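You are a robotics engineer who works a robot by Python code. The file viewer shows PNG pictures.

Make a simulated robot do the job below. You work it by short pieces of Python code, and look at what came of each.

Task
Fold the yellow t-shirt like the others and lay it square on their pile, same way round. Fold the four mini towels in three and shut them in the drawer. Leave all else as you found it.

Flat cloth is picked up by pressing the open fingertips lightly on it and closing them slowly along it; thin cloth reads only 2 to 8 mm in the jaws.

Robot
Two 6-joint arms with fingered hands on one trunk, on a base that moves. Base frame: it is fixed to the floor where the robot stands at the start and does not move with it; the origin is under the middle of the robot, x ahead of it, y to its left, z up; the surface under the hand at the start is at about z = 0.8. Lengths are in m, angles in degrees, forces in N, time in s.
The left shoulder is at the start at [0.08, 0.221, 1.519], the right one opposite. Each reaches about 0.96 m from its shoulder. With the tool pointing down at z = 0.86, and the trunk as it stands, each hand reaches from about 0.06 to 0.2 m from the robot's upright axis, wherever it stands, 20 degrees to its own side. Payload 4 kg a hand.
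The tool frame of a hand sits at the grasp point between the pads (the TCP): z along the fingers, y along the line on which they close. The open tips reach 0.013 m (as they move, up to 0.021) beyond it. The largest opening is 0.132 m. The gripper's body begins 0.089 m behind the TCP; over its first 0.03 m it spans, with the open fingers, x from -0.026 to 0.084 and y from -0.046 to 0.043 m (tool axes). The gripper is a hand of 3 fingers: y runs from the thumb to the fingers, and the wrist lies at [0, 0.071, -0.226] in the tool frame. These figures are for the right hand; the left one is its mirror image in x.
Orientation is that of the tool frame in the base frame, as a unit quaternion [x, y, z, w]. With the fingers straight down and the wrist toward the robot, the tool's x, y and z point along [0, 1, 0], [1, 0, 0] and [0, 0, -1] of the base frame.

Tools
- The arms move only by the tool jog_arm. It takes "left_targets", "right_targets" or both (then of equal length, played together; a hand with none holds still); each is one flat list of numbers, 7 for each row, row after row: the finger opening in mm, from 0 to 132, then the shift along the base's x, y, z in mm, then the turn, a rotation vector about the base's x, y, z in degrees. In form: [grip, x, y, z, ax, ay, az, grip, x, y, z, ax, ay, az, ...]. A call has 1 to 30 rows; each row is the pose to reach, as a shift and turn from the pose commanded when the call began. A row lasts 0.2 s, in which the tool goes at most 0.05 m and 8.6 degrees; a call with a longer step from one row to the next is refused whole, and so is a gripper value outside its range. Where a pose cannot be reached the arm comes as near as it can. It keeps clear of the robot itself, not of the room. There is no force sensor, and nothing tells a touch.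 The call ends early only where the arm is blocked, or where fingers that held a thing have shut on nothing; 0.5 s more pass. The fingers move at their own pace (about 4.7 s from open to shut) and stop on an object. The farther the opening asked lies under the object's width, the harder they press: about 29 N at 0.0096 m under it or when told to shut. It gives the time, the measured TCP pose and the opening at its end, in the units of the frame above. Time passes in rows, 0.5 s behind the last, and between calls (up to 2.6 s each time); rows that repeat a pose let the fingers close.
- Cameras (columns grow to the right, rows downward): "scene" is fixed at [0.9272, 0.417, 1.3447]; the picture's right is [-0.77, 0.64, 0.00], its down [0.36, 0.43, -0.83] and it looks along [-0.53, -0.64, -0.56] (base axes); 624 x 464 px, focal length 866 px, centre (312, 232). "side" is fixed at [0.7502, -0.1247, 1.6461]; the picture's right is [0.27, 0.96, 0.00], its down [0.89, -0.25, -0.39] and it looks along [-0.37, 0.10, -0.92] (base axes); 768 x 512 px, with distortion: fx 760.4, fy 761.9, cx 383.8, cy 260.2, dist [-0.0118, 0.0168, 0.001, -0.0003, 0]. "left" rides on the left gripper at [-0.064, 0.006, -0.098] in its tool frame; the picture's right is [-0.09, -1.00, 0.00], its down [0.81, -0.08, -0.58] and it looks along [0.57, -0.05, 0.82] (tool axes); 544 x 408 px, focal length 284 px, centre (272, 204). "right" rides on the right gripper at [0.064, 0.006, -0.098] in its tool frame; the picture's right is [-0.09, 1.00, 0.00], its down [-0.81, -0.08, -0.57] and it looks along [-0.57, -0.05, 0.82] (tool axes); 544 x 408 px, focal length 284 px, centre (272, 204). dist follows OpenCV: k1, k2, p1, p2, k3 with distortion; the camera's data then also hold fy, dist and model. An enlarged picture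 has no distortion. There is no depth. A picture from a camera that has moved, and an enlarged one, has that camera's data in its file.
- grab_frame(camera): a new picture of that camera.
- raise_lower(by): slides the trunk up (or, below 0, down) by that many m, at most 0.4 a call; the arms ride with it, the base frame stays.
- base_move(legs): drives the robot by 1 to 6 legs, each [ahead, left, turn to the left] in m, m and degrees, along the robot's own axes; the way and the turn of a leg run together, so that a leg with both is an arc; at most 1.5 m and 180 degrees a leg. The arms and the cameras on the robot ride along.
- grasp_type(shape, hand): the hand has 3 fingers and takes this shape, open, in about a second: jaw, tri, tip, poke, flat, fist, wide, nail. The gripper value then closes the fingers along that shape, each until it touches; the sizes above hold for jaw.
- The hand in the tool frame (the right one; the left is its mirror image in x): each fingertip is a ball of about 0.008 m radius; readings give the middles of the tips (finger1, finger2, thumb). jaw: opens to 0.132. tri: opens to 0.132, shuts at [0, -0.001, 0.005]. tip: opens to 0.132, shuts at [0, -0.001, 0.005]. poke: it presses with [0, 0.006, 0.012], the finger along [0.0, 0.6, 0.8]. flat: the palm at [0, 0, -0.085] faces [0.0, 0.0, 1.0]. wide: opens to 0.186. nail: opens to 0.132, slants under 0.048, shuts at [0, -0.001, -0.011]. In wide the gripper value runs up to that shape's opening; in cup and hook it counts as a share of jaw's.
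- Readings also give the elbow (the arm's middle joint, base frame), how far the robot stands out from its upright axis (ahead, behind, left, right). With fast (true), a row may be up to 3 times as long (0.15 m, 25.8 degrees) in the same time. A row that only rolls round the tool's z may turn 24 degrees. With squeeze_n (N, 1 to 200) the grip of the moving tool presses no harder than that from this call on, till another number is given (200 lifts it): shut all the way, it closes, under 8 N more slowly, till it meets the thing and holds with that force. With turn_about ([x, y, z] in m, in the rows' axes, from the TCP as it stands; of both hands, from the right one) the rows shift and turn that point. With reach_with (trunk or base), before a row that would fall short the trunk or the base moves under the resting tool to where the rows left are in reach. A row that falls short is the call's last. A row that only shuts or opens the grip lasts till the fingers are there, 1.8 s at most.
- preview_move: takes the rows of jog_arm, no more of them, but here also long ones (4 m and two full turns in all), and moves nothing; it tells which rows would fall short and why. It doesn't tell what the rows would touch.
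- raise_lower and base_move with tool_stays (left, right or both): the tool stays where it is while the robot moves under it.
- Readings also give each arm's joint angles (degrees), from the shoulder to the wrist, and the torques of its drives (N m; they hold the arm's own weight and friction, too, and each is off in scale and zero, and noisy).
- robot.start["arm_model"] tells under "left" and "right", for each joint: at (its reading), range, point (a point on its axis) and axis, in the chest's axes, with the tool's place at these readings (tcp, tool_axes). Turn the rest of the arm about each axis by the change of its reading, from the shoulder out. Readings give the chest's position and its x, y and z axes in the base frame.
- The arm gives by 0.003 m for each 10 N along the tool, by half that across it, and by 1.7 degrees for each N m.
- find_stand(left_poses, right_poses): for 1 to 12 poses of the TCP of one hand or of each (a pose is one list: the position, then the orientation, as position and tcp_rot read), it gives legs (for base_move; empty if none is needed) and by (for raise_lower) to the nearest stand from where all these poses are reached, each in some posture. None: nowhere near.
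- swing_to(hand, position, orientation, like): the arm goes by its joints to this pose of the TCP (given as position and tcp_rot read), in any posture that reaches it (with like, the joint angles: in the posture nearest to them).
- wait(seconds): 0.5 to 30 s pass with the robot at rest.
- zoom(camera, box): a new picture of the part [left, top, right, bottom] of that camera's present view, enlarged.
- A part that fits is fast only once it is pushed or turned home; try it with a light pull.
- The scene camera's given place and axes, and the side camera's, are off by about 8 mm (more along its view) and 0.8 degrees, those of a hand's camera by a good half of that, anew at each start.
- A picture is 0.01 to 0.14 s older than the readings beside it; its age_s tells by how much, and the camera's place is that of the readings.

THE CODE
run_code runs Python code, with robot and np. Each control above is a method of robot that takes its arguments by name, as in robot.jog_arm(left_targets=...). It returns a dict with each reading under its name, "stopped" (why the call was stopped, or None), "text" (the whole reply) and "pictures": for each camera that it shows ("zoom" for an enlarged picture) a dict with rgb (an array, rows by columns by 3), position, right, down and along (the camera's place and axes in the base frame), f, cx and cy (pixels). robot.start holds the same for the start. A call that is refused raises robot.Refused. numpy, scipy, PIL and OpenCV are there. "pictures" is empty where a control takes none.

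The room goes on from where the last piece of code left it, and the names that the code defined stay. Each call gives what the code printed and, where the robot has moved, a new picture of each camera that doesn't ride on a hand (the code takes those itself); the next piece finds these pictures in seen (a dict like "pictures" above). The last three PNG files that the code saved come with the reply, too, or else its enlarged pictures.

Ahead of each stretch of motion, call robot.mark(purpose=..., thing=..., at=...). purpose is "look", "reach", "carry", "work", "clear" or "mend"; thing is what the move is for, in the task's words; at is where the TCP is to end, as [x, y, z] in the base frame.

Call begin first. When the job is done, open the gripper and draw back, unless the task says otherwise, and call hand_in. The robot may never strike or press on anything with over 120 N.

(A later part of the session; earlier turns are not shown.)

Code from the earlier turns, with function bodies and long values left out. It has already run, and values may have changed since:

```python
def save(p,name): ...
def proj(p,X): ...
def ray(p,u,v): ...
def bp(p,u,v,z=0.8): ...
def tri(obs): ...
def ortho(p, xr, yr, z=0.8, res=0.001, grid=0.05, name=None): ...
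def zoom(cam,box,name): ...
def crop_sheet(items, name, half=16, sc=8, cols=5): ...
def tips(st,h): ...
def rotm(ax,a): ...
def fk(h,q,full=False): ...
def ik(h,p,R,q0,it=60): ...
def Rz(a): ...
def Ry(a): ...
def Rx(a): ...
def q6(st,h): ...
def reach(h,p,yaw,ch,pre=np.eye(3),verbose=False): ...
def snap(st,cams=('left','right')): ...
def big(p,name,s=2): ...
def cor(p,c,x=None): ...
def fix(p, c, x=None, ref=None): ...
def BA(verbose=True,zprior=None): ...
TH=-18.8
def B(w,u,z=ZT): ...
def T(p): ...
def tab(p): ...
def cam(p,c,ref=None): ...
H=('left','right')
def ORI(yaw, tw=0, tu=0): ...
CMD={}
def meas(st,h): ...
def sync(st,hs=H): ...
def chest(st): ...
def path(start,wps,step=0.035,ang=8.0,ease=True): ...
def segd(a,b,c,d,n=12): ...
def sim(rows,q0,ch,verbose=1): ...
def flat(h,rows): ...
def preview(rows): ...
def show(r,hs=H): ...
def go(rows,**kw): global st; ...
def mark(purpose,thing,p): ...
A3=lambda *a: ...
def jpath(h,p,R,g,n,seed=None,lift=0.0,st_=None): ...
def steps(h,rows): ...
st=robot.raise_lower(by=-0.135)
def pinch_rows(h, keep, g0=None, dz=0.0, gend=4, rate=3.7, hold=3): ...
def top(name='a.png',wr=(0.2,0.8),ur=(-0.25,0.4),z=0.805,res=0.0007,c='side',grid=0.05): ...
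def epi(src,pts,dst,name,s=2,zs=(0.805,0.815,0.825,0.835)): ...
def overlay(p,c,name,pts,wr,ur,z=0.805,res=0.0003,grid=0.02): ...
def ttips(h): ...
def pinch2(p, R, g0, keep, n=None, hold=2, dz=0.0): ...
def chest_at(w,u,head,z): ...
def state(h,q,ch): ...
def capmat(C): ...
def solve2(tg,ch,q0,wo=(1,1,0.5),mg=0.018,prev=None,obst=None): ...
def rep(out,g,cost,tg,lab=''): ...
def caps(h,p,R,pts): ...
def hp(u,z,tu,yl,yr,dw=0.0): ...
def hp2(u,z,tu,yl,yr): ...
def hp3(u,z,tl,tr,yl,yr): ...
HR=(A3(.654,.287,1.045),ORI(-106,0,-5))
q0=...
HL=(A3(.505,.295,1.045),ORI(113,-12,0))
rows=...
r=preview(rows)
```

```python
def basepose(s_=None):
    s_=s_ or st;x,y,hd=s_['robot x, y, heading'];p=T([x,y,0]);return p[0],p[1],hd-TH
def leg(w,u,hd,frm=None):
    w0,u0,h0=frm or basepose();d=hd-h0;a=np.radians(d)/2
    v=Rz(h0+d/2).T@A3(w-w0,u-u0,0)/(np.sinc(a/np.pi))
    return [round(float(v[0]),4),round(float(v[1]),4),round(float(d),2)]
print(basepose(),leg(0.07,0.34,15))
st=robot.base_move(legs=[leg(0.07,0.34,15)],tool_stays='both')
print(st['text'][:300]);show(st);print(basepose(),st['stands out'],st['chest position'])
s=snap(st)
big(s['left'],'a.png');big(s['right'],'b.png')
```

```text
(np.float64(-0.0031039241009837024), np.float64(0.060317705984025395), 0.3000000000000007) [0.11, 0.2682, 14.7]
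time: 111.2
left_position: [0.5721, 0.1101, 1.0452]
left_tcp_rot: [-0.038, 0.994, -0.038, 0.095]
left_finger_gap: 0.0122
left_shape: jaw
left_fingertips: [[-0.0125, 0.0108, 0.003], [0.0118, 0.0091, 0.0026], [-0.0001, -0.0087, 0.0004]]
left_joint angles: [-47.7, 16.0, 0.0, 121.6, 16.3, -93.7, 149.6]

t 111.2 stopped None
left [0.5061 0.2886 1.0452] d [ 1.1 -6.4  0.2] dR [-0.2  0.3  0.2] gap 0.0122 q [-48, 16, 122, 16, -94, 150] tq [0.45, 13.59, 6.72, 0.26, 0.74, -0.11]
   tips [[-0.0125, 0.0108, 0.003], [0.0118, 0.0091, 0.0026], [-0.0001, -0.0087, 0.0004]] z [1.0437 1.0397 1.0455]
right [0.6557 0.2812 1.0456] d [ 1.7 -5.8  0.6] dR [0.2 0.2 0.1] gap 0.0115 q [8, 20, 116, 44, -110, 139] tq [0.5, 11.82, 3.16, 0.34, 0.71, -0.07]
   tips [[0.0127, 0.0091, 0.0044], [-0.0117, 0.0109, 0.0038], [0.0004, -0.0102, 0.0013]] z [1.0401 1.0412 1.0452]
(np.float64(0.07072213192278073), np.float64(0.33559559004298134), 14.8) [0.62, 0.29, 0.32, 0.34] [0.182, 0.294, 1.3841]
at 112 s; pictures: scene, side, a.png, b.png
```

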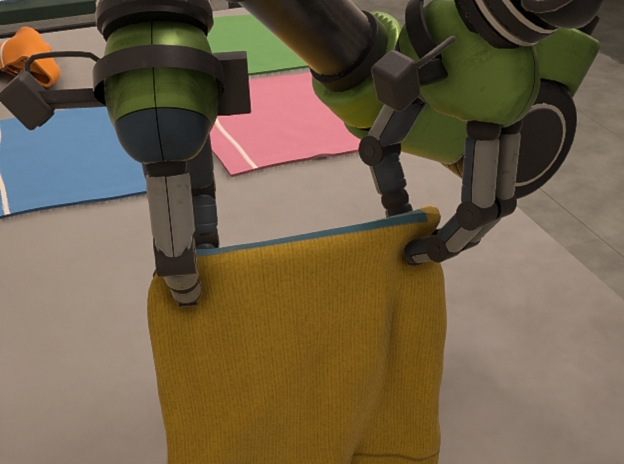

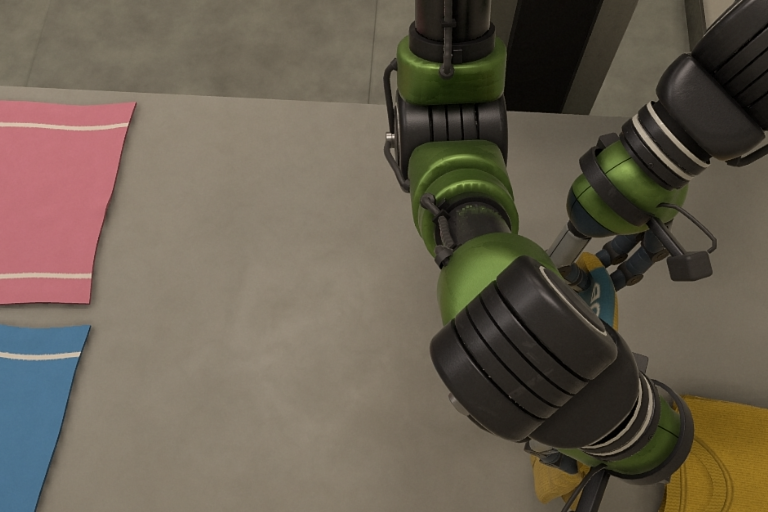

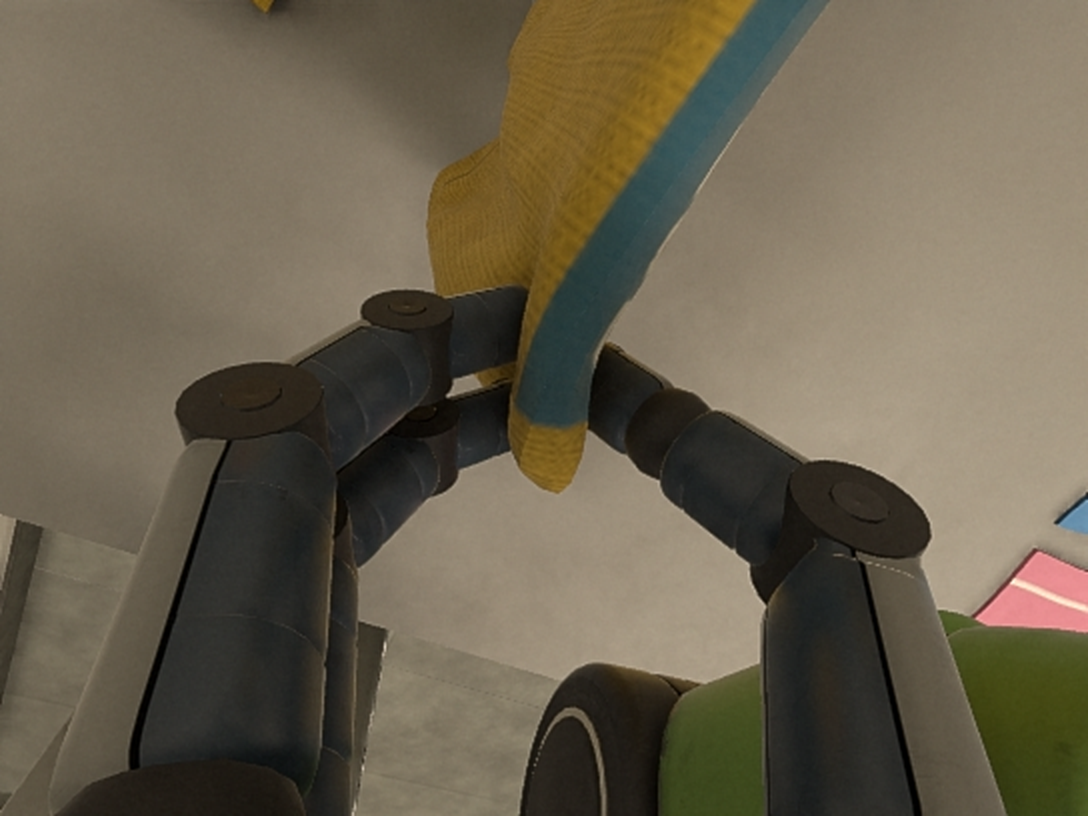

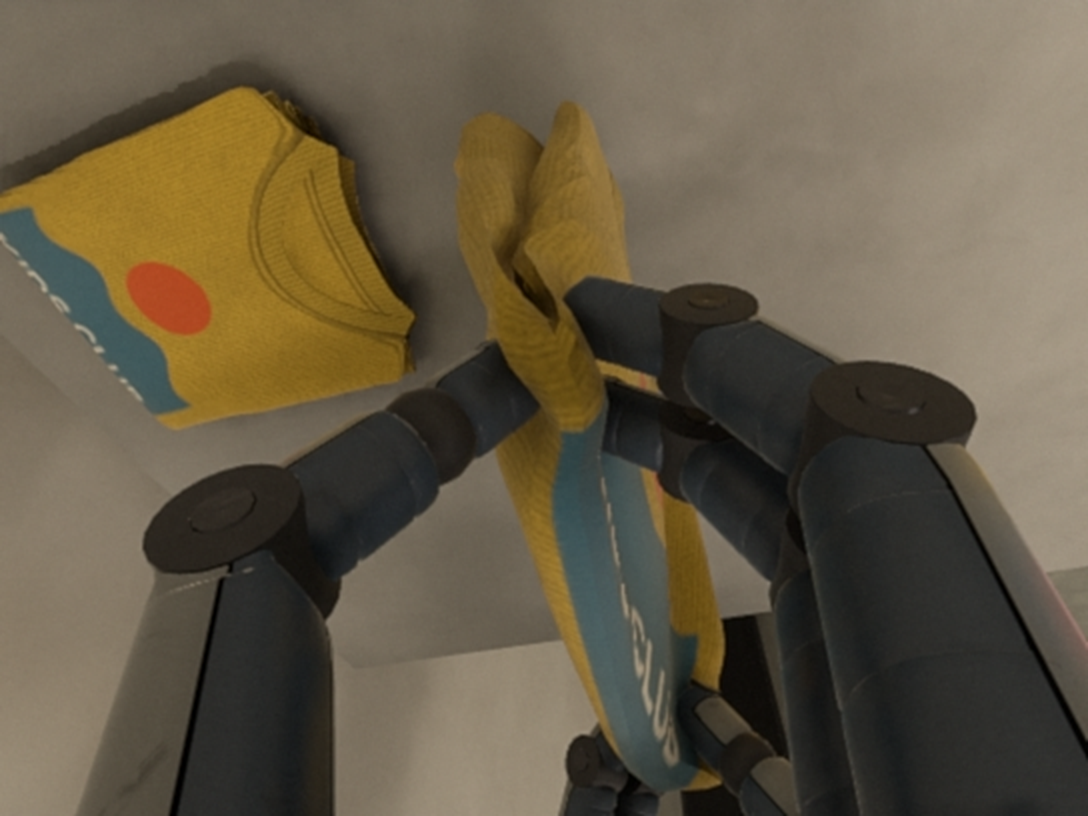

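```python
cl=cam(s['left'],'left');cr=cam(s['right'],'right');csd=cam(seen['side'],'side');csc=cam(seen['scene'],'scene')
for z in (0.86,0.87,0.88):
    print(z,'hem far',bp(cr,490/2,114/2,z).round(3),'shoulder far',bp(cr,568/2,102/2,z).round(3),'side',bp(csd,538,499,z).round(3),'hem near',bp(cl,432/2,185/2,z).round(3),bp(csc,445,455,z).round(3))
print('pile',bp(cr,415/2,316/2,0.831).round(3),bp(cr,337/2,147/2,0.831).round(3),bp(cr,168/2,298/2,0.835).round(3))
zz=robot.zoom(camera='side',box=[510,420,650,512])['pictures']['zoom'];big(zz,'a.png',1.3)
```

```text
0.86 hem far [0.684 0.314 0.86 ] shoulder far [0.677 0.279 0.86 ] side [0.673 0.275 0.86 ] hem near [0.514 0.336 0.86 ] [0.482 0.314 0.86 ]
0.87 hem far [0.685 0.312 0.87 ] shoulder far [0.678 0.278 0.87 ] side [0.674 0.273 0.87 ] hem near [0.515 0.336 0.87 ] [0.487 0.322 0.87 ]
0.88 hem far [0.686 0.309 0.88 ] shoulder far [0.68  0.277 0.88 ] side [0.675 0.272 0.88 ] hem near [0.516 0.335 0.88 ] [0.492 0.33  0.88 ]
pile [0.594 0.41  0.831] [0.694 0.402 0.831] [0.656 0.552 0.835]
at 112 s; pictures: a.png
```

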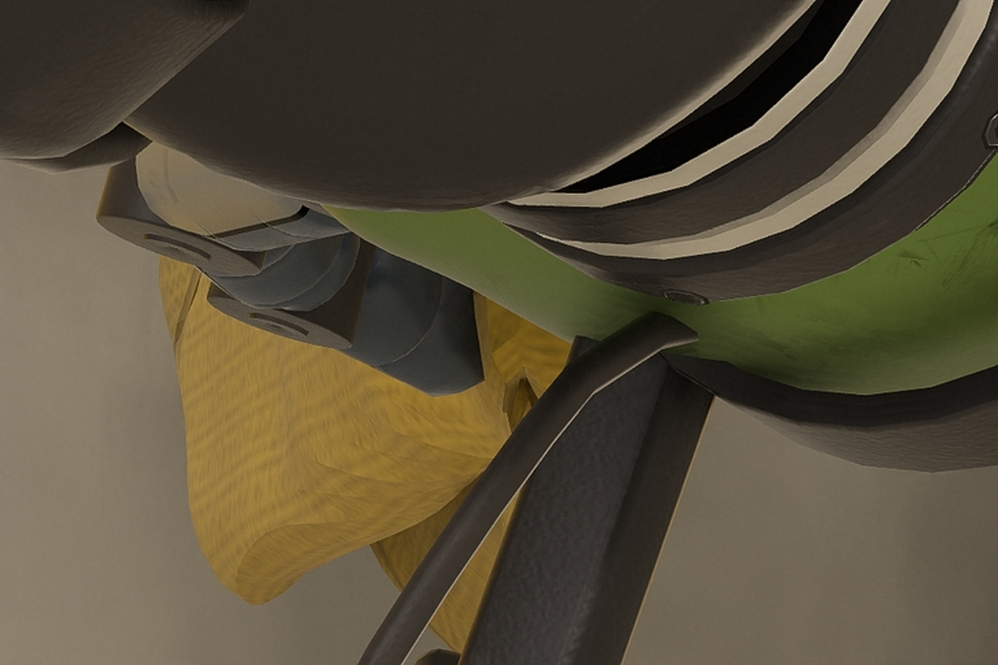

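```python
sync(st)
def lp(w,u,z,Rl,Rr): return (A3(w-0.0746,u+0.0052,z),Rl,0),(A3(w+0.0746,u-0.0052,z),Rr,0)
W=[(lp(0.635,0.325,1.007,ORI(108,-10,0),ORI(-104,0,-3)),6),(lp(0.640,0.40,0.997,ORI(104,-10,0),ORI(-102,0,0)),5),(lp(0.644,0.455,0.98,ORI(103,-11,0),ORI(-102,0,3)),4),
   (lp(0.649,0.52,0.925,ORI(104,-12,0),ORI(-102,0,6)),5),(lp(0.652,0.568,0.882,ORI(104,-13,-1),ORI(-102,0,8)),5)]
rows={h:path(CMD[h],[w[k]+(n,) for w,n in W]) for k,h in enumerate(H)}
print([steps(h,rows[h]) for h in H])
q=sim(rows,{h:q6(st,h) for h in H},chest(st),4)
r=preview(rows)
if 'every row' in r['text']:
    go(rows)
    s=snap(st);print(st['stands out'])
    big(s['left'],'a.png');big(s['right'],'b.png');top('c.png',z=0.85,wr=(0.45,0.8),ur=(0.3,0.7),res=0.0005,grid=0.02)
```

```text
[(np.float64(0.018), np.float64(0.9)), (np.float64(0.018), np.float64(0.8))]
 0 l [-46, 17, 118, 18, -92, 147] e0 dq3 elb[0.22, 0.5, 1.04] wr[0.45, 0.36, 1.25] | r [8, 21, 112, 43, -108, 137] e0 dq4 elb[0.38, 0.16, 1.05] wr[0.65, 0.2, 1.26] | gap 0.025 palm/fore
 4 l [-39, 18, 111, 24, -91, 139] e0 dq2 elb[0.23, 0.51, 1.04] wr[0.49, 0.39, 1.23] | r [5, 25, 101, 40, -102, 132] e0 dq2 elb[0.4, 0.18, 1.06] wr[0.69, 0.23, 1.23] | gap 0.030 palm/fore
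 8 l [-32, 16, 112, 30, -95, 131] e0 dq2 elb[0.23, 0.53, 1.04] wr[0.51, 0.44, 1.22] | r [-2, 27, 96, 36, -99, 133] e0 dq2 elb[0.4, 0.2, 1.07] wr[0.7, 0.29, 1.23] | gap 0.041 palm/fore
12 l [-24, 14, 113, 35, -98, 124] e0 dq2 elb[0.22, 0.55, 1.03] wr[0.51, 0.5, 1.21] | r [-9, 31, 89, 30, -94, 135] e0 dq2 elb[0.41, 0.23, 1.08] wr[0.7, 0.36, 1.22] | gap 0.041 cam/box
16 l [-17, 11, 112, 38, -97, 115] e0 dq2 elb[0.2, 0.57, 1.02] wr[0.51, 0.56, 1.18] | r [-14, 34, 78, 26, -87, 135] e0 dq3 elb[0.42, 0.26, 1.1] wr[0.71, 0.42, 1.19] | gap 0.041 cam/box
20 l [-10, 9, 107, 40, -94, 106] e0 dq2 elb[0.19, 0.58, 1.02] wr[0.51, 0.6, 1.13] | r [-19, 39, 63, 23, -76, 135] e0 dq4 elb[0.43, 0.29, 1.12] wr[0.71, 0.48, 1.15] | gap 0.042 cam/box
24 l [-6, 8, 102, 41, -92, 98] e0 dq2 elb[0.18, 0.58, 1.02] wr[0.51, 0.64, 1.1] | r [-22, 45, 46, 21, -67, 134] e0 dq4 elb[0.44, 0.32, 1.15] wr[0.71, 0.53, 1.12] | gap 0.043 cam/box
every row is in reach
left fingertips at the last pose, as now bent (base frame): [[0.745, 0.369, 0.881], [0.721, 0.369, 0.876], [0.731, 0.35, 0.882]]
right fingertips at the last pose, as now bent (base frame): [[0.874, 0.286, 0.88], [0.853, 0.297, 0.879], [0.874, 0.31, 0.88]]
t 118.6 stopped None
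left [0.577  0.5758 0.8821] d [-0.4  2.6  0.1] dR [-0.2  0.1 -0.3] gap 0.0122 q [-6, 7, 103, 41, -93, 98] tq [0.94, 12.45, 7.68, 0.48, 0.33, -0.14]
   tips [[-0.0125, 0.0108, 0.003], [0.0118, 0.0091, 0.0026], [-0.0001, -0.0087, 0.0004]] z [0.8815 0.8766 0.8821]
right [0.7255 0.5651 0.8821] d [-1.1  2.3  0.1] dR [-0.1 -0.2  0.1] gap 0.0119 q [-23, 43, 50, 20, -68, 135] tq [0.3, 17.7, 4.34, 0.16, 0.34, -0.06]
   tips [[0.0127, 0.0091, 0.0044], [-0.0117, 0.0109, 0.0038], [-0.0006, -0.0089, 0.0011]] z [0.8794 0.8794 0.8798]
[0.77, 0.29, 0.3, 0.31]
at 119 s; pictures: scene, side, a.png, b.png, c.png
```

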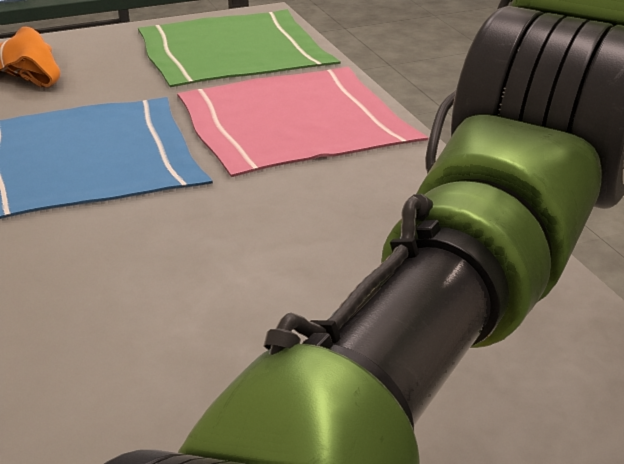

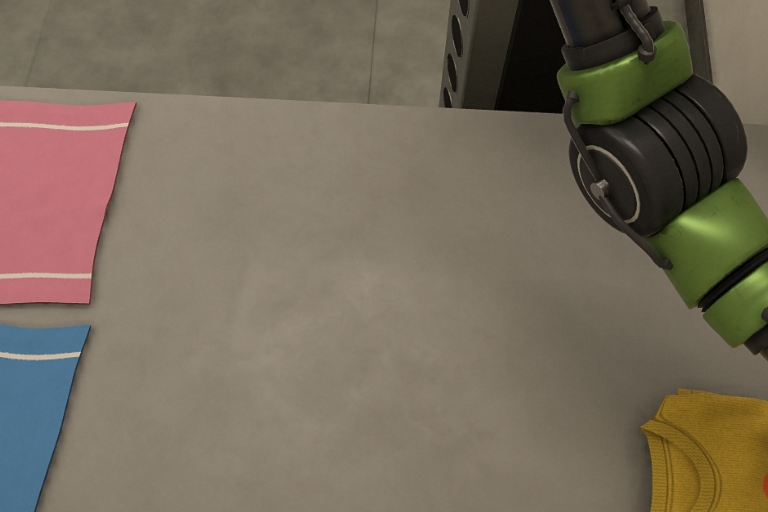

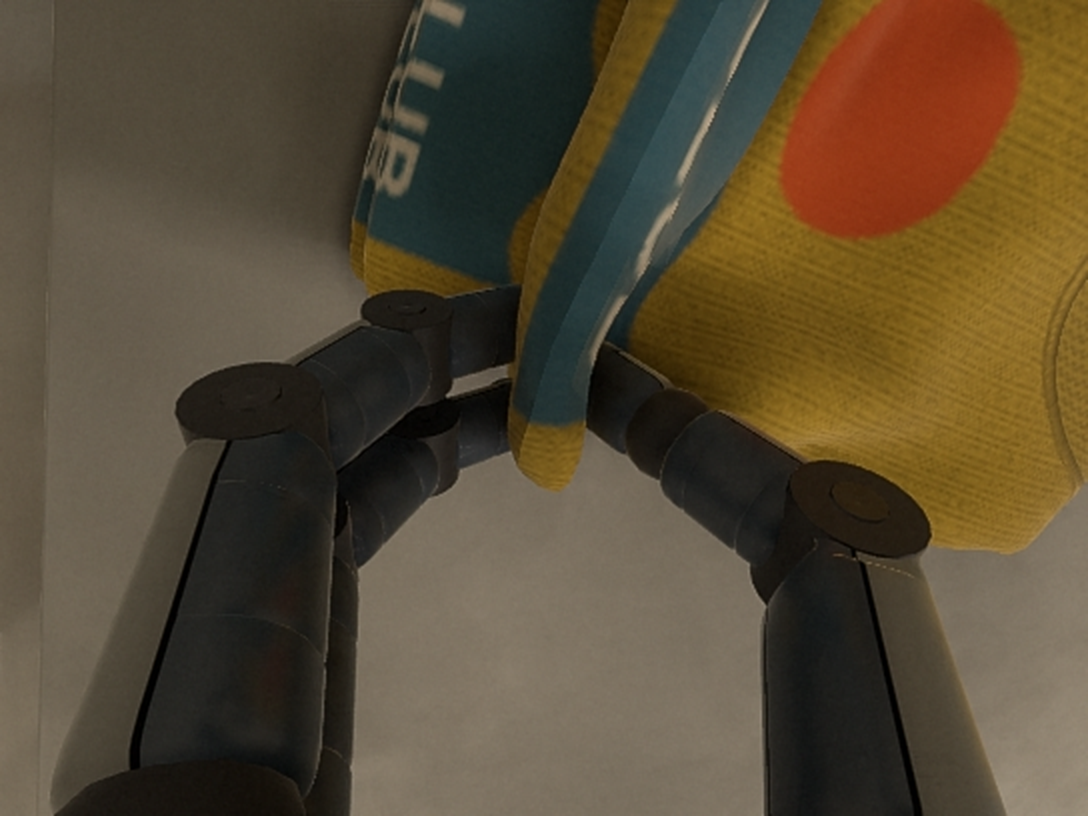

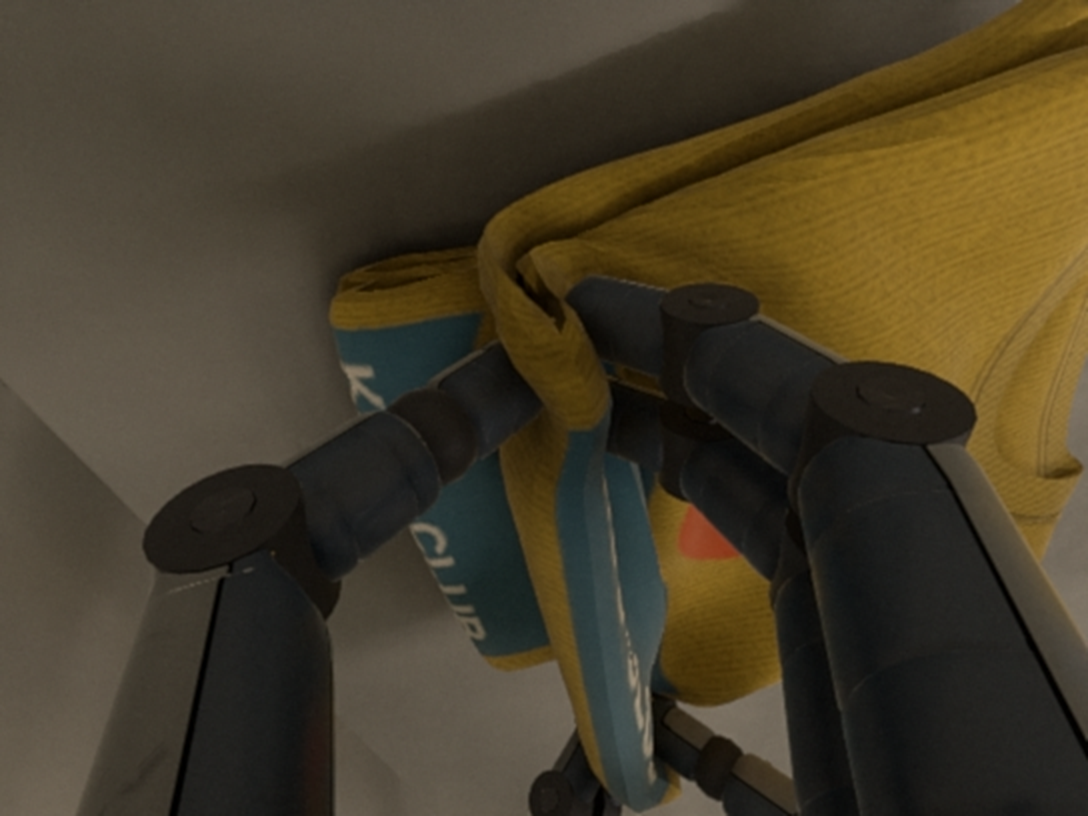

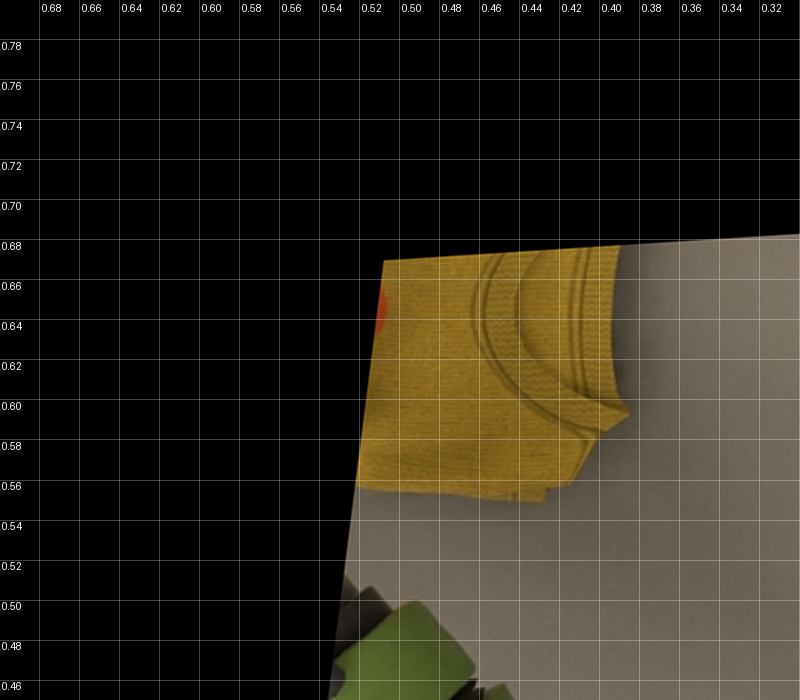

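```python
print(CMD['left'][0],CMD['right'][0]);show(st)
cl=cam(s['left'],'left');cr=cam(s['right'],'right');csd=cam(robot.grab_frame(camera='side')['pictures']['side'],'side')
print('collar near',tri([(cr,1082/2,466/2),(csd,641,427)]))
print('shoulder near',tri([(cl,1020/2,549/2),(csd,667,396)]))
print('pile fold near',bp(cl,368/2,236/2,0.835).round(3),'far',bp(cr,335/2,328/2,0.835).round(3))
zz=robot.zoom(camera='side',box=[620,370,768,512])['pictures']['zoom'];big(zz,'a.png',1.3)
```

```text
[0.5774 0.5732 0.882 ] [0.7266 0.5628 0.882 ]
t 118.6 stopped None
left [0.577  0.5758 0.8821] d [-0.4  2.6  0.1] dR [-0.2  0.1 -0.3] gap 0.0122 q [-6, 7, 103, 41, -93, 98] tq [0.94, 12.45, 7.68, 0.48, 0.33, -0.14]
   tips [[-0.0125, 0.0108, 0.003], [0.0118, 0.0091, 0.0026], [-0.0001, -0.0087, 0.0004]] z [0.8815 0.8766 0.8821]
right [0.7255 0.5651 0.8821] d [-1.1  2.3  0.1] dR [-0.1 -0.2  0.1] gap 0.0119 q [-23, 43, 50, 20, -68, 135] tq [0.3, 17.7, 4.34, 0.16, 0.34, -0.06]
   tips [[0.0127, 0.0091, 0.0044], [-0.0117, 0.0109, 0.0038], [-0.0006, -0.0089, 0.0011]] z [0.8794 0.8794 0.8798]
collar near (array([0.59192871, 0.38813349, 0.84215821]), [array([-0.4,  0.8]), array([-0.4,  0.5])])
shoulder near (array([0.56109286, 0.41278229, 0.85828505]), [array([-0.6,  1.2]), array([-0. ,  0.8])])
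pile fold near [0.586 0.628 0.835] far [0.734 0.616 0.835]
at 119 s; pictures: a.png
```

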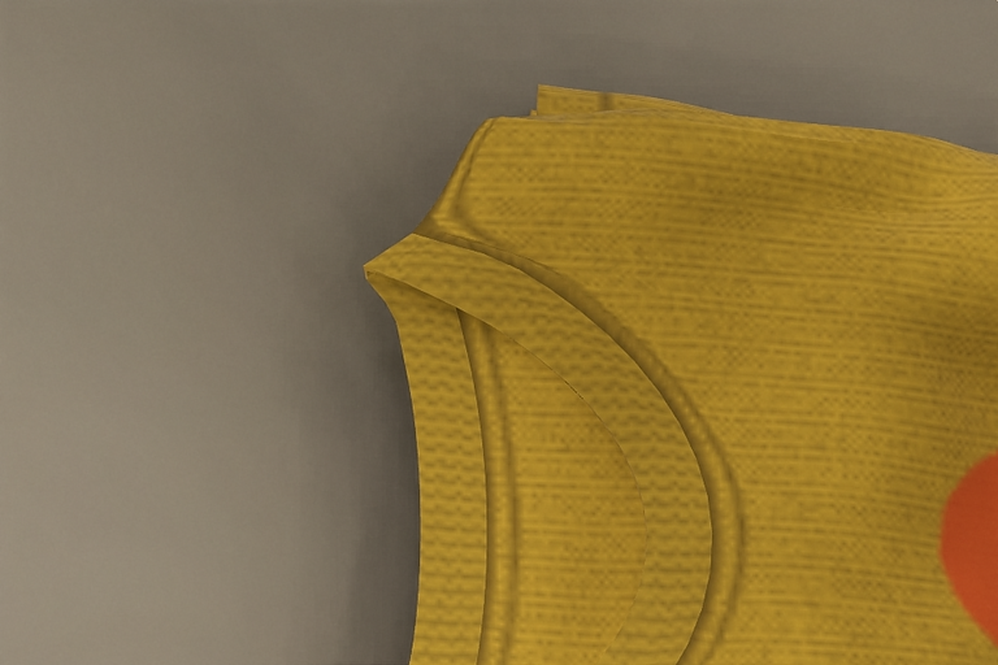

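```python
show(st); print(CMD)
```

```text
t 118.6 stopped None
left [0.577  0.5758 0.8821] d [-0.4  2.6  0.1] dR [-0.2  0.1 -0.3] gap 0.0122 q [-6, 7, 103, 41, -93, 98] tq [0.94, 12.45, 7.68, 0.48, 0.33, -0.14]
   tips [[-0.0125, 0.0108, 0.003], [0.0118, 0.0091, 0.0026], [-0.0001, -0.0087, 0.0004]] z [0.8815 0.8766 0.8821]
right [0.7255 0.5651 0.8821] d [-1.1  2.3  0.1] dR [-0.1 -0.2  0.1] gap 0.0119 q [-23, 43, 50, 20, -68, 135] tq [0.3, 17.7, 4.34, 0.16, 0.34, -0.06]
   tips [[0.0127, 0.0091, 0.0044], [-0.0117, 0.0109, 0.0038], [-0.0006, -0.0089, 0.0011]] z [0.8794 0.8794 0.8798]
{'left': [array([0.5774, 0.5732, 0.882 ]), array([[-0.9449508 , -0.23763453,  0.22493959],
       [-0.23997229,  0.97062552,  0.01730305],
       [-0.22244391, -0.03762874, -0.97421906]]), np.float64(0.0)], 'right': [array([0.7266, 0.5628, 0.882 ]), array([[ 9.78147601e-01, -2.07911691e-01,  1.73472348e-18],
       [-2.05888309e-01, -9.68628336e-01, -1.39173101e-01],
       [ 2.89357147e-02,  1.36131835e-01, -9.90268069e-01]]), np.float64(0.0)]}
at 119 s; pictures: none, as the robot has not moved
```

```python
s=snap(st,('left','right','side','scene'))
big(s['left'],'a.png',2);big(s['right'],'b.png',2)
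ortho(cam(s['side'],'side'),(0.5,0.85),(0.3,0.72),z=0.84,res=0.0005,grid=0.05,name='c.png')
rows={'left':path(CMD['left'],[(A3(0.581,0.594,0.870),ORI(104,-13,-1),0,5)]),'right':path(CMD['right'],[(A3(0.729,0.584,0.870),ORI(-102,0,8),0,5)])}
preview(rows); sim(rows,{h:q6(st,h) for h in H},chest(st),2)
```

```text
every row is in reach
left fingertips at the last pose, as now bent (base frame): [[0.755, 0.388, 0.869], [0.731, 0.388, 0.864], [0.741, 0.369, 0.87]]
right fingertips at the last pose, as now bent (base frame): [[0.883, 0.305, 0.868], [0.862, 0.317, 0.867], [0.883, 0.328, 0.868]]
 0 l [-5, 8, 102, 41, -92, 98] e0 dq2 elb[0.18, 0.59, 1.02] wr[0.51, 0.64, 1.1] | r [-22, 45, 45, 21, -66, 134] e0 dq4 elb[0.44, 0.32, 1.15] wr[0.71, 0.53, 1.11] | gap 0.043 cam/box
 2 l [-4, 8, 101, 41, -92, 97] e0 dq1 elb[0.18, 0.59, 1.02] wr[0.51, 0.65, 1.09] | r [-23, 47, 41, 21, -63, 134] e0 dq2 elb[0.44, 0.33, 1.16] wr[0.71, 0.54, 1.11] | gap 0.042 cam/box
 4 l [-3, 8, 99, 42, -92, 95] e0 dq1 elb[0.18, 0.59, 1.02] wr[0.51, 0.66, 1.09] | r [-23, 49, 36, 22, -60, 133] e0 dq3 elb[0.45, 0.34, 1.17] wr[0.71, 0.55, 1.1] | gap 0.042 cam/box
at 119 s; pictures: scene, side, a.png, b.png, c.png
```

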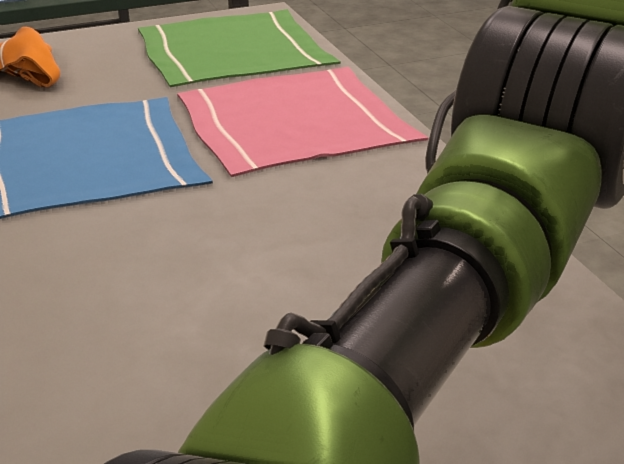

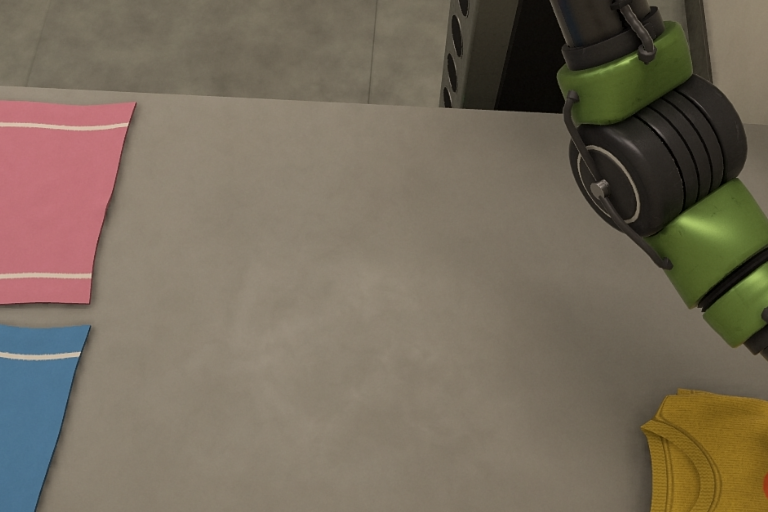

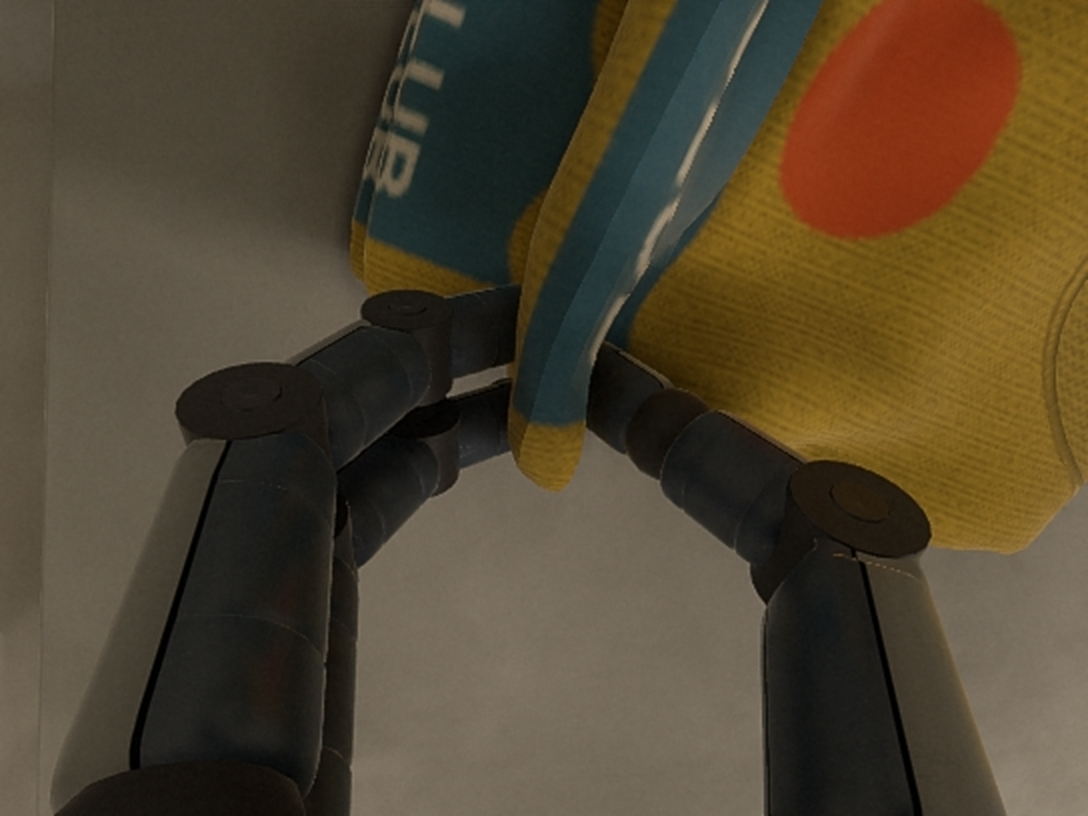

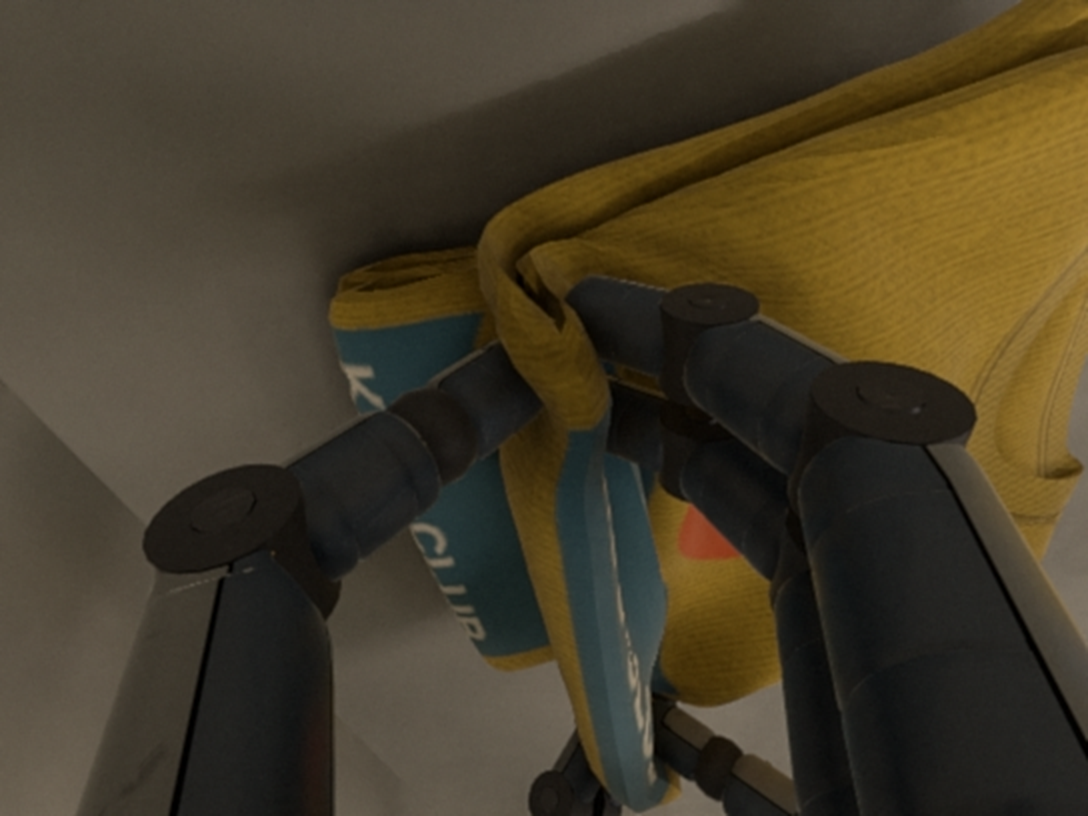

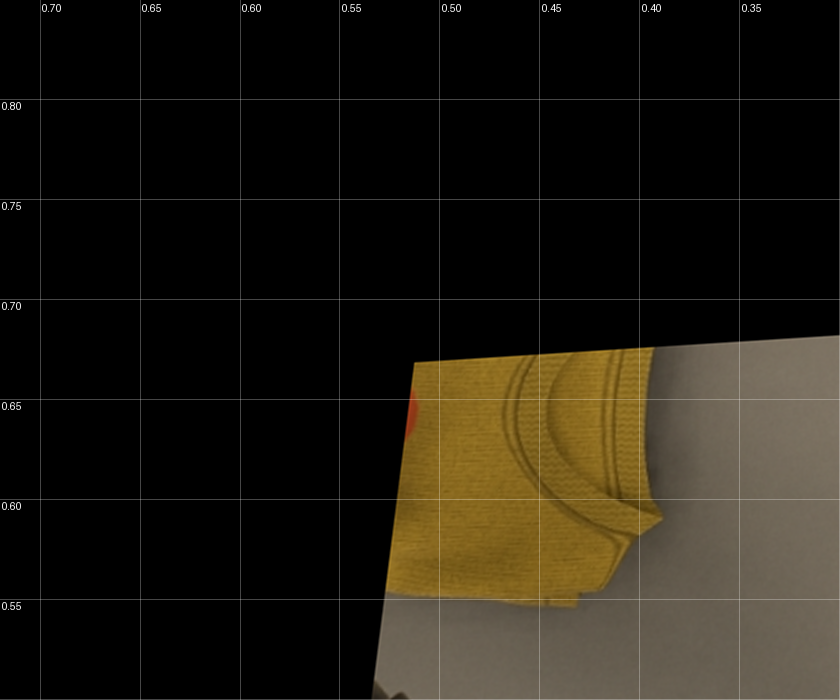

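```python
mark('carry','yellow t-shirt',A3(0.729,0.584,0.870))
go(rows)
s=snap(st,('left','right','side'))
big(s['left'],'a.png',2);big(s['right'],'b.png',2)
ortho(cam(s['side'],'side'),(0.5,0.85),(0.3,0.72),z=0.84,res=0.0005,grid=0.05,name='c.png')
```

```text
t 120.5 stopped None
left [0.5804 0.5966 0.871 ] d [-0.6  2.6  1. ] dR [-0.2  0.1 -0.3] gap 0.0122 q [-3, 8, 101, 42, -93, 95] tq [1.29, 11.59, 7.82, 0.39, 0.35, -0.23]
   tips [[-0.0125, 0.0108, 0.003], [0.0118, 0.0091, 0.0026], [-0.0001, -0.0087, 0.0004]] z [0.8704 0.8655 0.871 ]
right [0.7277 0.5866 0.87  ] d [-1.3  2.6  0. ] dR [-0.3 -0.3  0.1] gap 0.0119 q [-24, 48, 39, 21, -62, 134] tq [0.09, 19.13, 3.54, 0.37, 0.59, -0.08]
   tips [[0.0127, 0.0091, 0.0044], [-0.0117, 0.0109, 0.0038], [-0.0006, -0.0089, 0.0011]] z [0.8673 0.8674 0.8676]
at 120 s; pictures: scene, side, a.png, b.png, c.png
```

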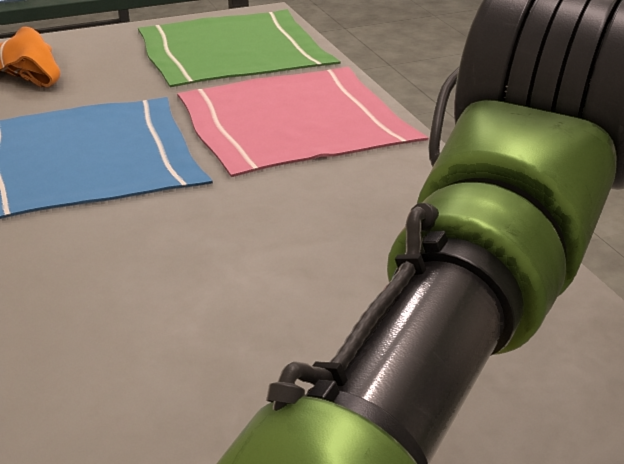

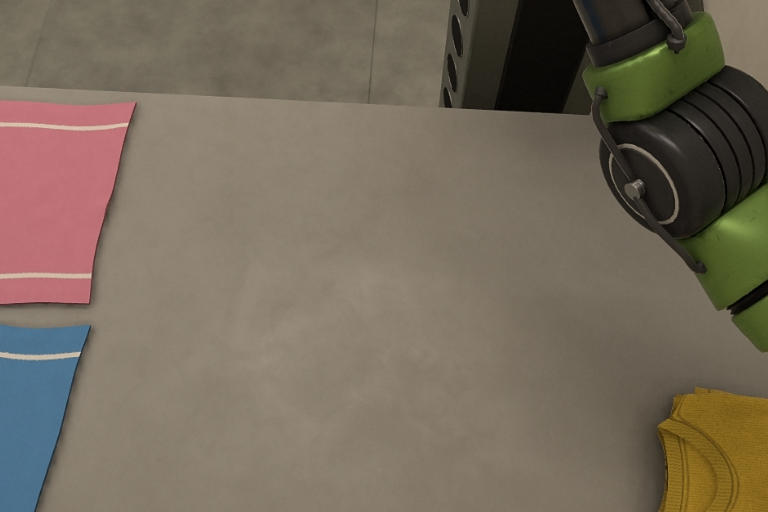

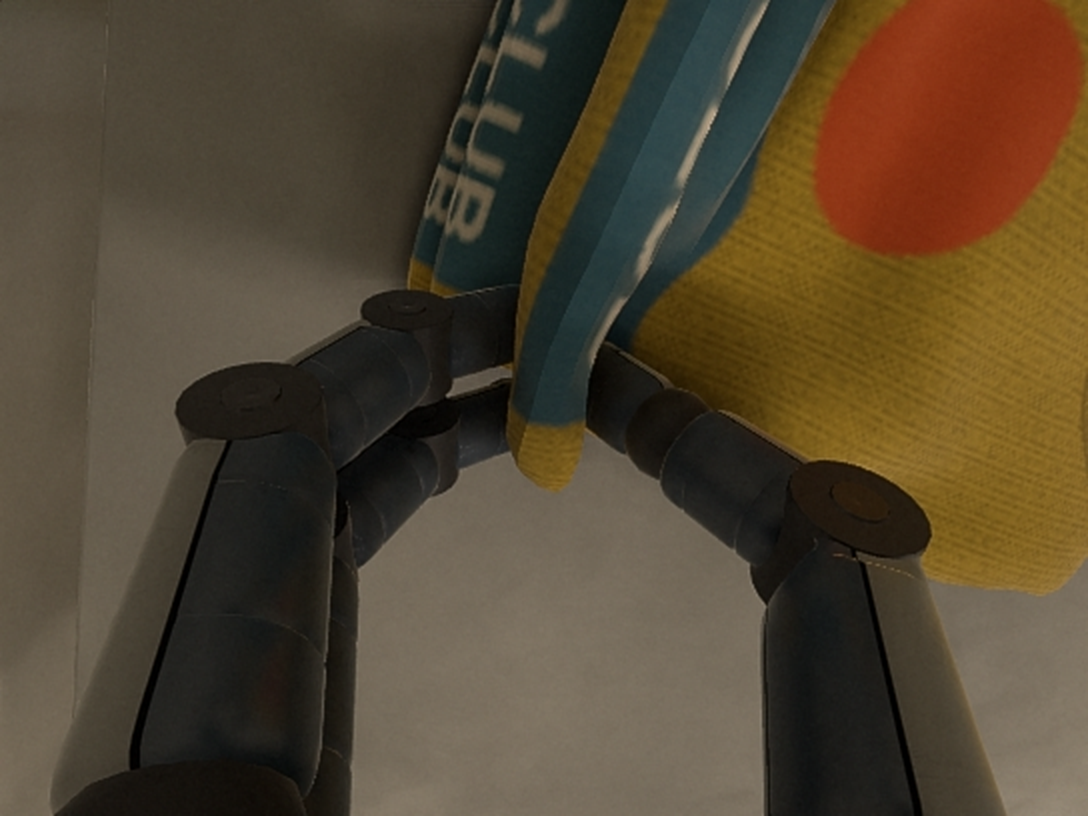

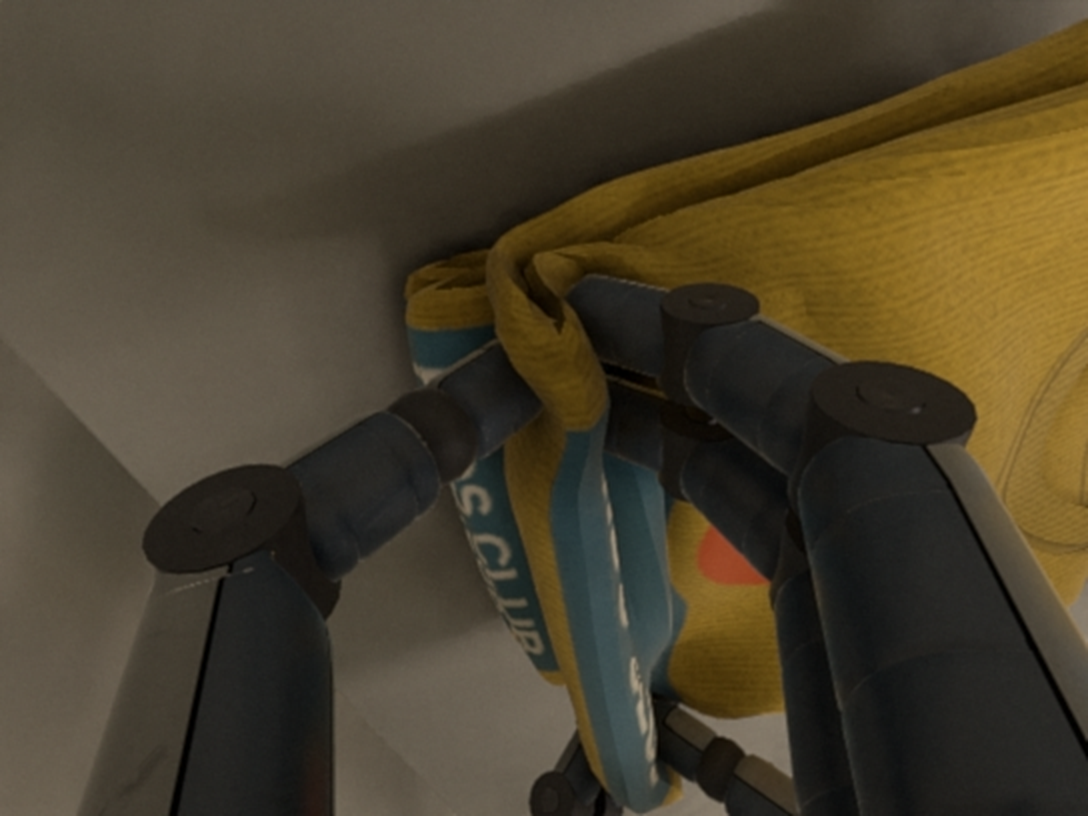

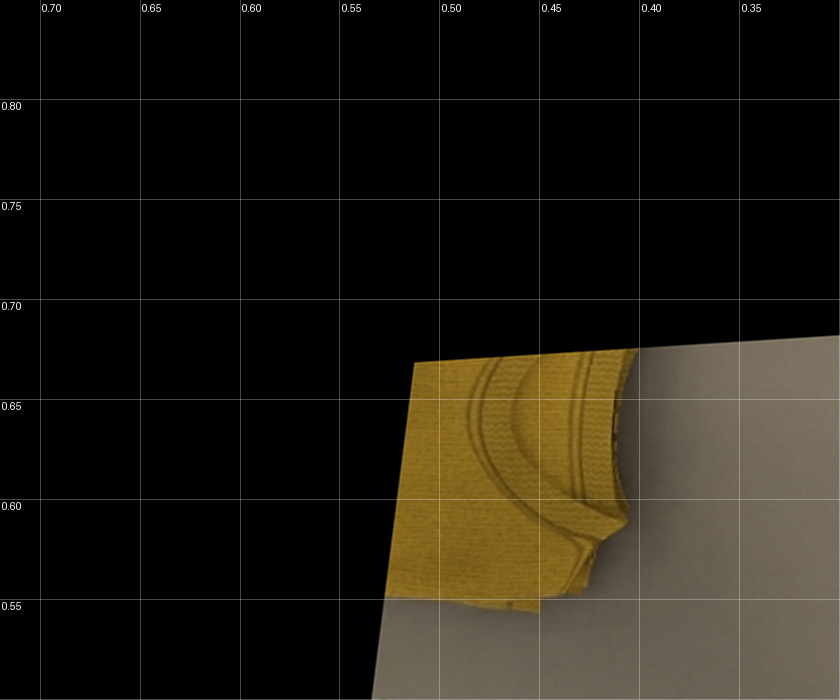

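```python
pl,Rl,_=CMD['left'];pr,Rr,_=CMD['right']
rows={'left':path(CMD['left'],[(pl+[0,0.010,0.000],ORI(104,-13,-3),36,6),(pl+[-0.003,0.012,0.03],ORI(104,-13,-5),42,3),(pl+[-0.02,-0.01,0.10],ORI(104,-13,-8),46,4)]),
      'right':path(CMD['right'],[(pr+[0,0.010,0.001],ORI(-102,0,6),36,6),(pr+[-0.002,0.012,0.03],ORI(-102,0,4),42,3),(pr+[-0.01,-0.02,0.10],ORI(-102,0,0),46,4)])}
preview(rows); 
def umax(rows,st_=None):
    s_=st_ or st;ch=chest(s_);c,A=ch
    for h in rows:
        q=q6(s_,h);o=[]
        for p,R,g in rows[h]:
            q,e,pts=ik(h,A.T@(p-c),A.T@R,q);M=capmat(caps(h,p,R,c+pts@A.T));o.append((M[0][:,1]+M[1]).max())
        print(h,np.round(o,3))
umax(rows);sim(rows,{h:q6(st,h) for h in H},chest(st),3)
```

```text
every row is in reach
left fingertips at the last pose, as now bent (base frame): [[0.733, 0.385, 0.971], [0.709, 0.385, 0.965], [0.719, 0.366, 0.968]]
right fingertips at the last pose, as now bent (base frame): [[0.867, 0.29, 0.966], [0.846, 0.301, 0.966], [0.867, 0.313, 0.969]]
left [0.72  0.72  0.721 0.721 0.721 0.721 0.719 0.717 0.715 0.71  0.702 0.693
 0.681]
right [0.65  0.651 0.652 0.653 0.654 0.654 0.654 0.653 0.652 0.647 0.638 0.626
 0.612]
 0 l [-3, 8, 99, 41, -92, 95] e0 dq1 elb[0.18, 0.59, 1.02] wr[0.51, 0.66, 1.09] | r [-24, 50, 35, 22, -60, 133] e0 dq4 elb[0.45, 0.34, 1.17] wr[0.71, 0.55, 1.1] | gap 0.042 cam/box
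 3 l [-3, 8, 100, 40, -92, 95] e0 dq0 elb[0.18, 0.59, 1.02] wr[0.51, 0.66, 1.09] | r [-24, 50, 35, 23, -59, 132] e0 dq0 elb[0.45, 0.34, 1.17] wr[0.71, 0.55, 1.1] | gap 0.042 cam/box
 6 l [-3, 8, 101, 39, -93, 95] e0 dq1 elb[0.18, 0.59, 1.02] wr[0.51, 0.66, 1.09] | r [-23, 49, 37, 24, -60, 133] e0 dq2 elb[0.45, 0.34, 1.17] wr[0.71, 0.55, 1.11] | gap 0.042 cam/box
 9 l [-4, 9, 107, 37, -98, 100] e0 dq2 elb[0.19, 0.59, 1.02] wr[0.51, 0.65, 1.14] | r [-23, 45, 50, 25, -67, 136] e0 dq5 elb[0.44, 0.33, 1.15] wr[0.71, 0.54, 1.14] | gap 0.044 cam/box
12 l [-8, 10, 116, 35, -104, 107] e0 dq3 elb[0.2, 0.59, 1.02] wr[0.49, 0.62, 1.19] | r [-20, 40, 68, 27, -78, 139] e0 dq6 elb[0.43, 0.3, 1.12] wr[0.7, 0.49, 1.2] | gap 0.054 cam/box
at 120 s; pictures: scene, side
```

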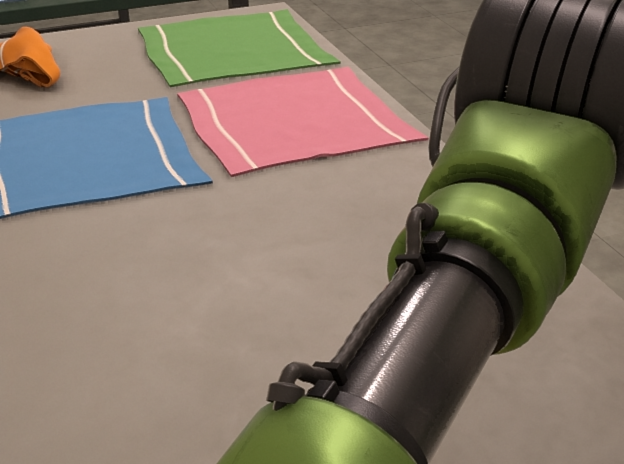

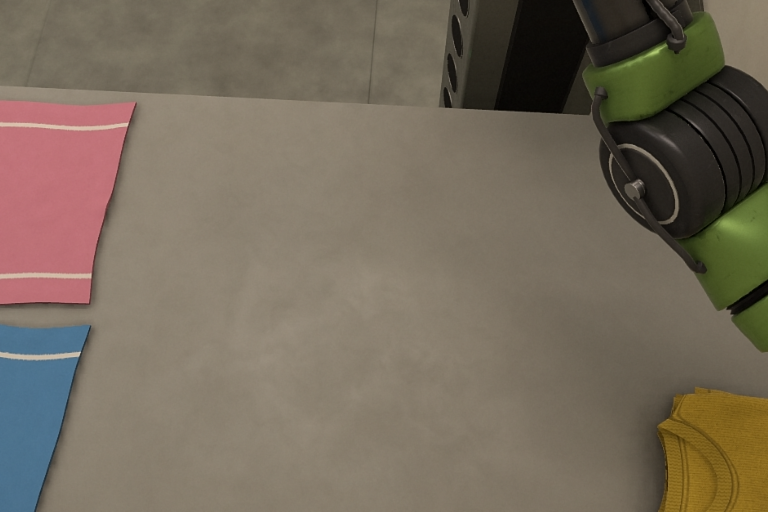

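```python
rows={'left':path(CMD['left'],[(pl+[0,0.009,0.000],ORI(104,-13,-5),36,6),(pl+[-0.003,0.011,0.03],ORI(104,-13,-7),42,3),(pl+[-0.02,-0.01,0.10],ORI(104,-13,-9),46,4)]),
      'right':path(CMD['right'],[(pr+[0,0.010,0.001],ORI(-102,0,6),36,6),(pr+[-0.002,0.012,0.03],ORI(-102,0,4),42,3),(pr+[-0.01,-0.02,0.10],ORI(-102,0,0),46,4)])}
umax(rows)
mark('clear','yellow t-shirt',rows['right'][-1][0])
go(rows)
s=snap(st,('left','right','side'))
big(s['left'],'a.png',2);big(s['right'],'b.png',2)
ortho(cam(s['side'],'side'),(0.5,0.85),(0.3,0.72),z=0.845,res=0.0005,grid=0.05,name='c.png')
```

```text
left [0.718 0.717 0.716 0.715 0.714 0.712 0.71  0.708 0.706 0.702 0.696 0.687
 0.677]
right [0.65  0.651 0.652 0.653 0.654 0.654 0.654 0.653 0.652 0.647 0.638 0.626
 0.612]
t 123.6 stopped None
left [0.5604 0.5864 0.9705] d [-0.6  2.4  0.5] dR [-0.4 -0.1 -0.3] gap 0.0443 q [-8, 10, 117, 34, -105, 107] tq [0.71, 13.01, 7.1, 0.45, 0.45, -0.14]
   tips [[-0.0117, 0.0307, 0.0064], [0.0121, 0.0303, 0.0048], [0.0002, -0.0322, 0.0031]] z [0.9701 0.9655 0.9646]
right [0.7177 0.5661 0.9701] d [-1.3  2.1  0.1] dR [-0.1 -0.1  0.1] gap 0.045 q [-21, 40, 70, 26, -79, 139] tq [0.86, 17.8, 3.86, 0.38, 0.35, -0.07]
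   tips [[0.0122, 0.0312, 0.0062], [-0.0119, 0.0297, 0.0041], [0.0, -0.0318, 0.0037]] z [0.964  0.966  0.9664]
at 124 s; pictures: scene, side, a.png, b.png, c.png
```

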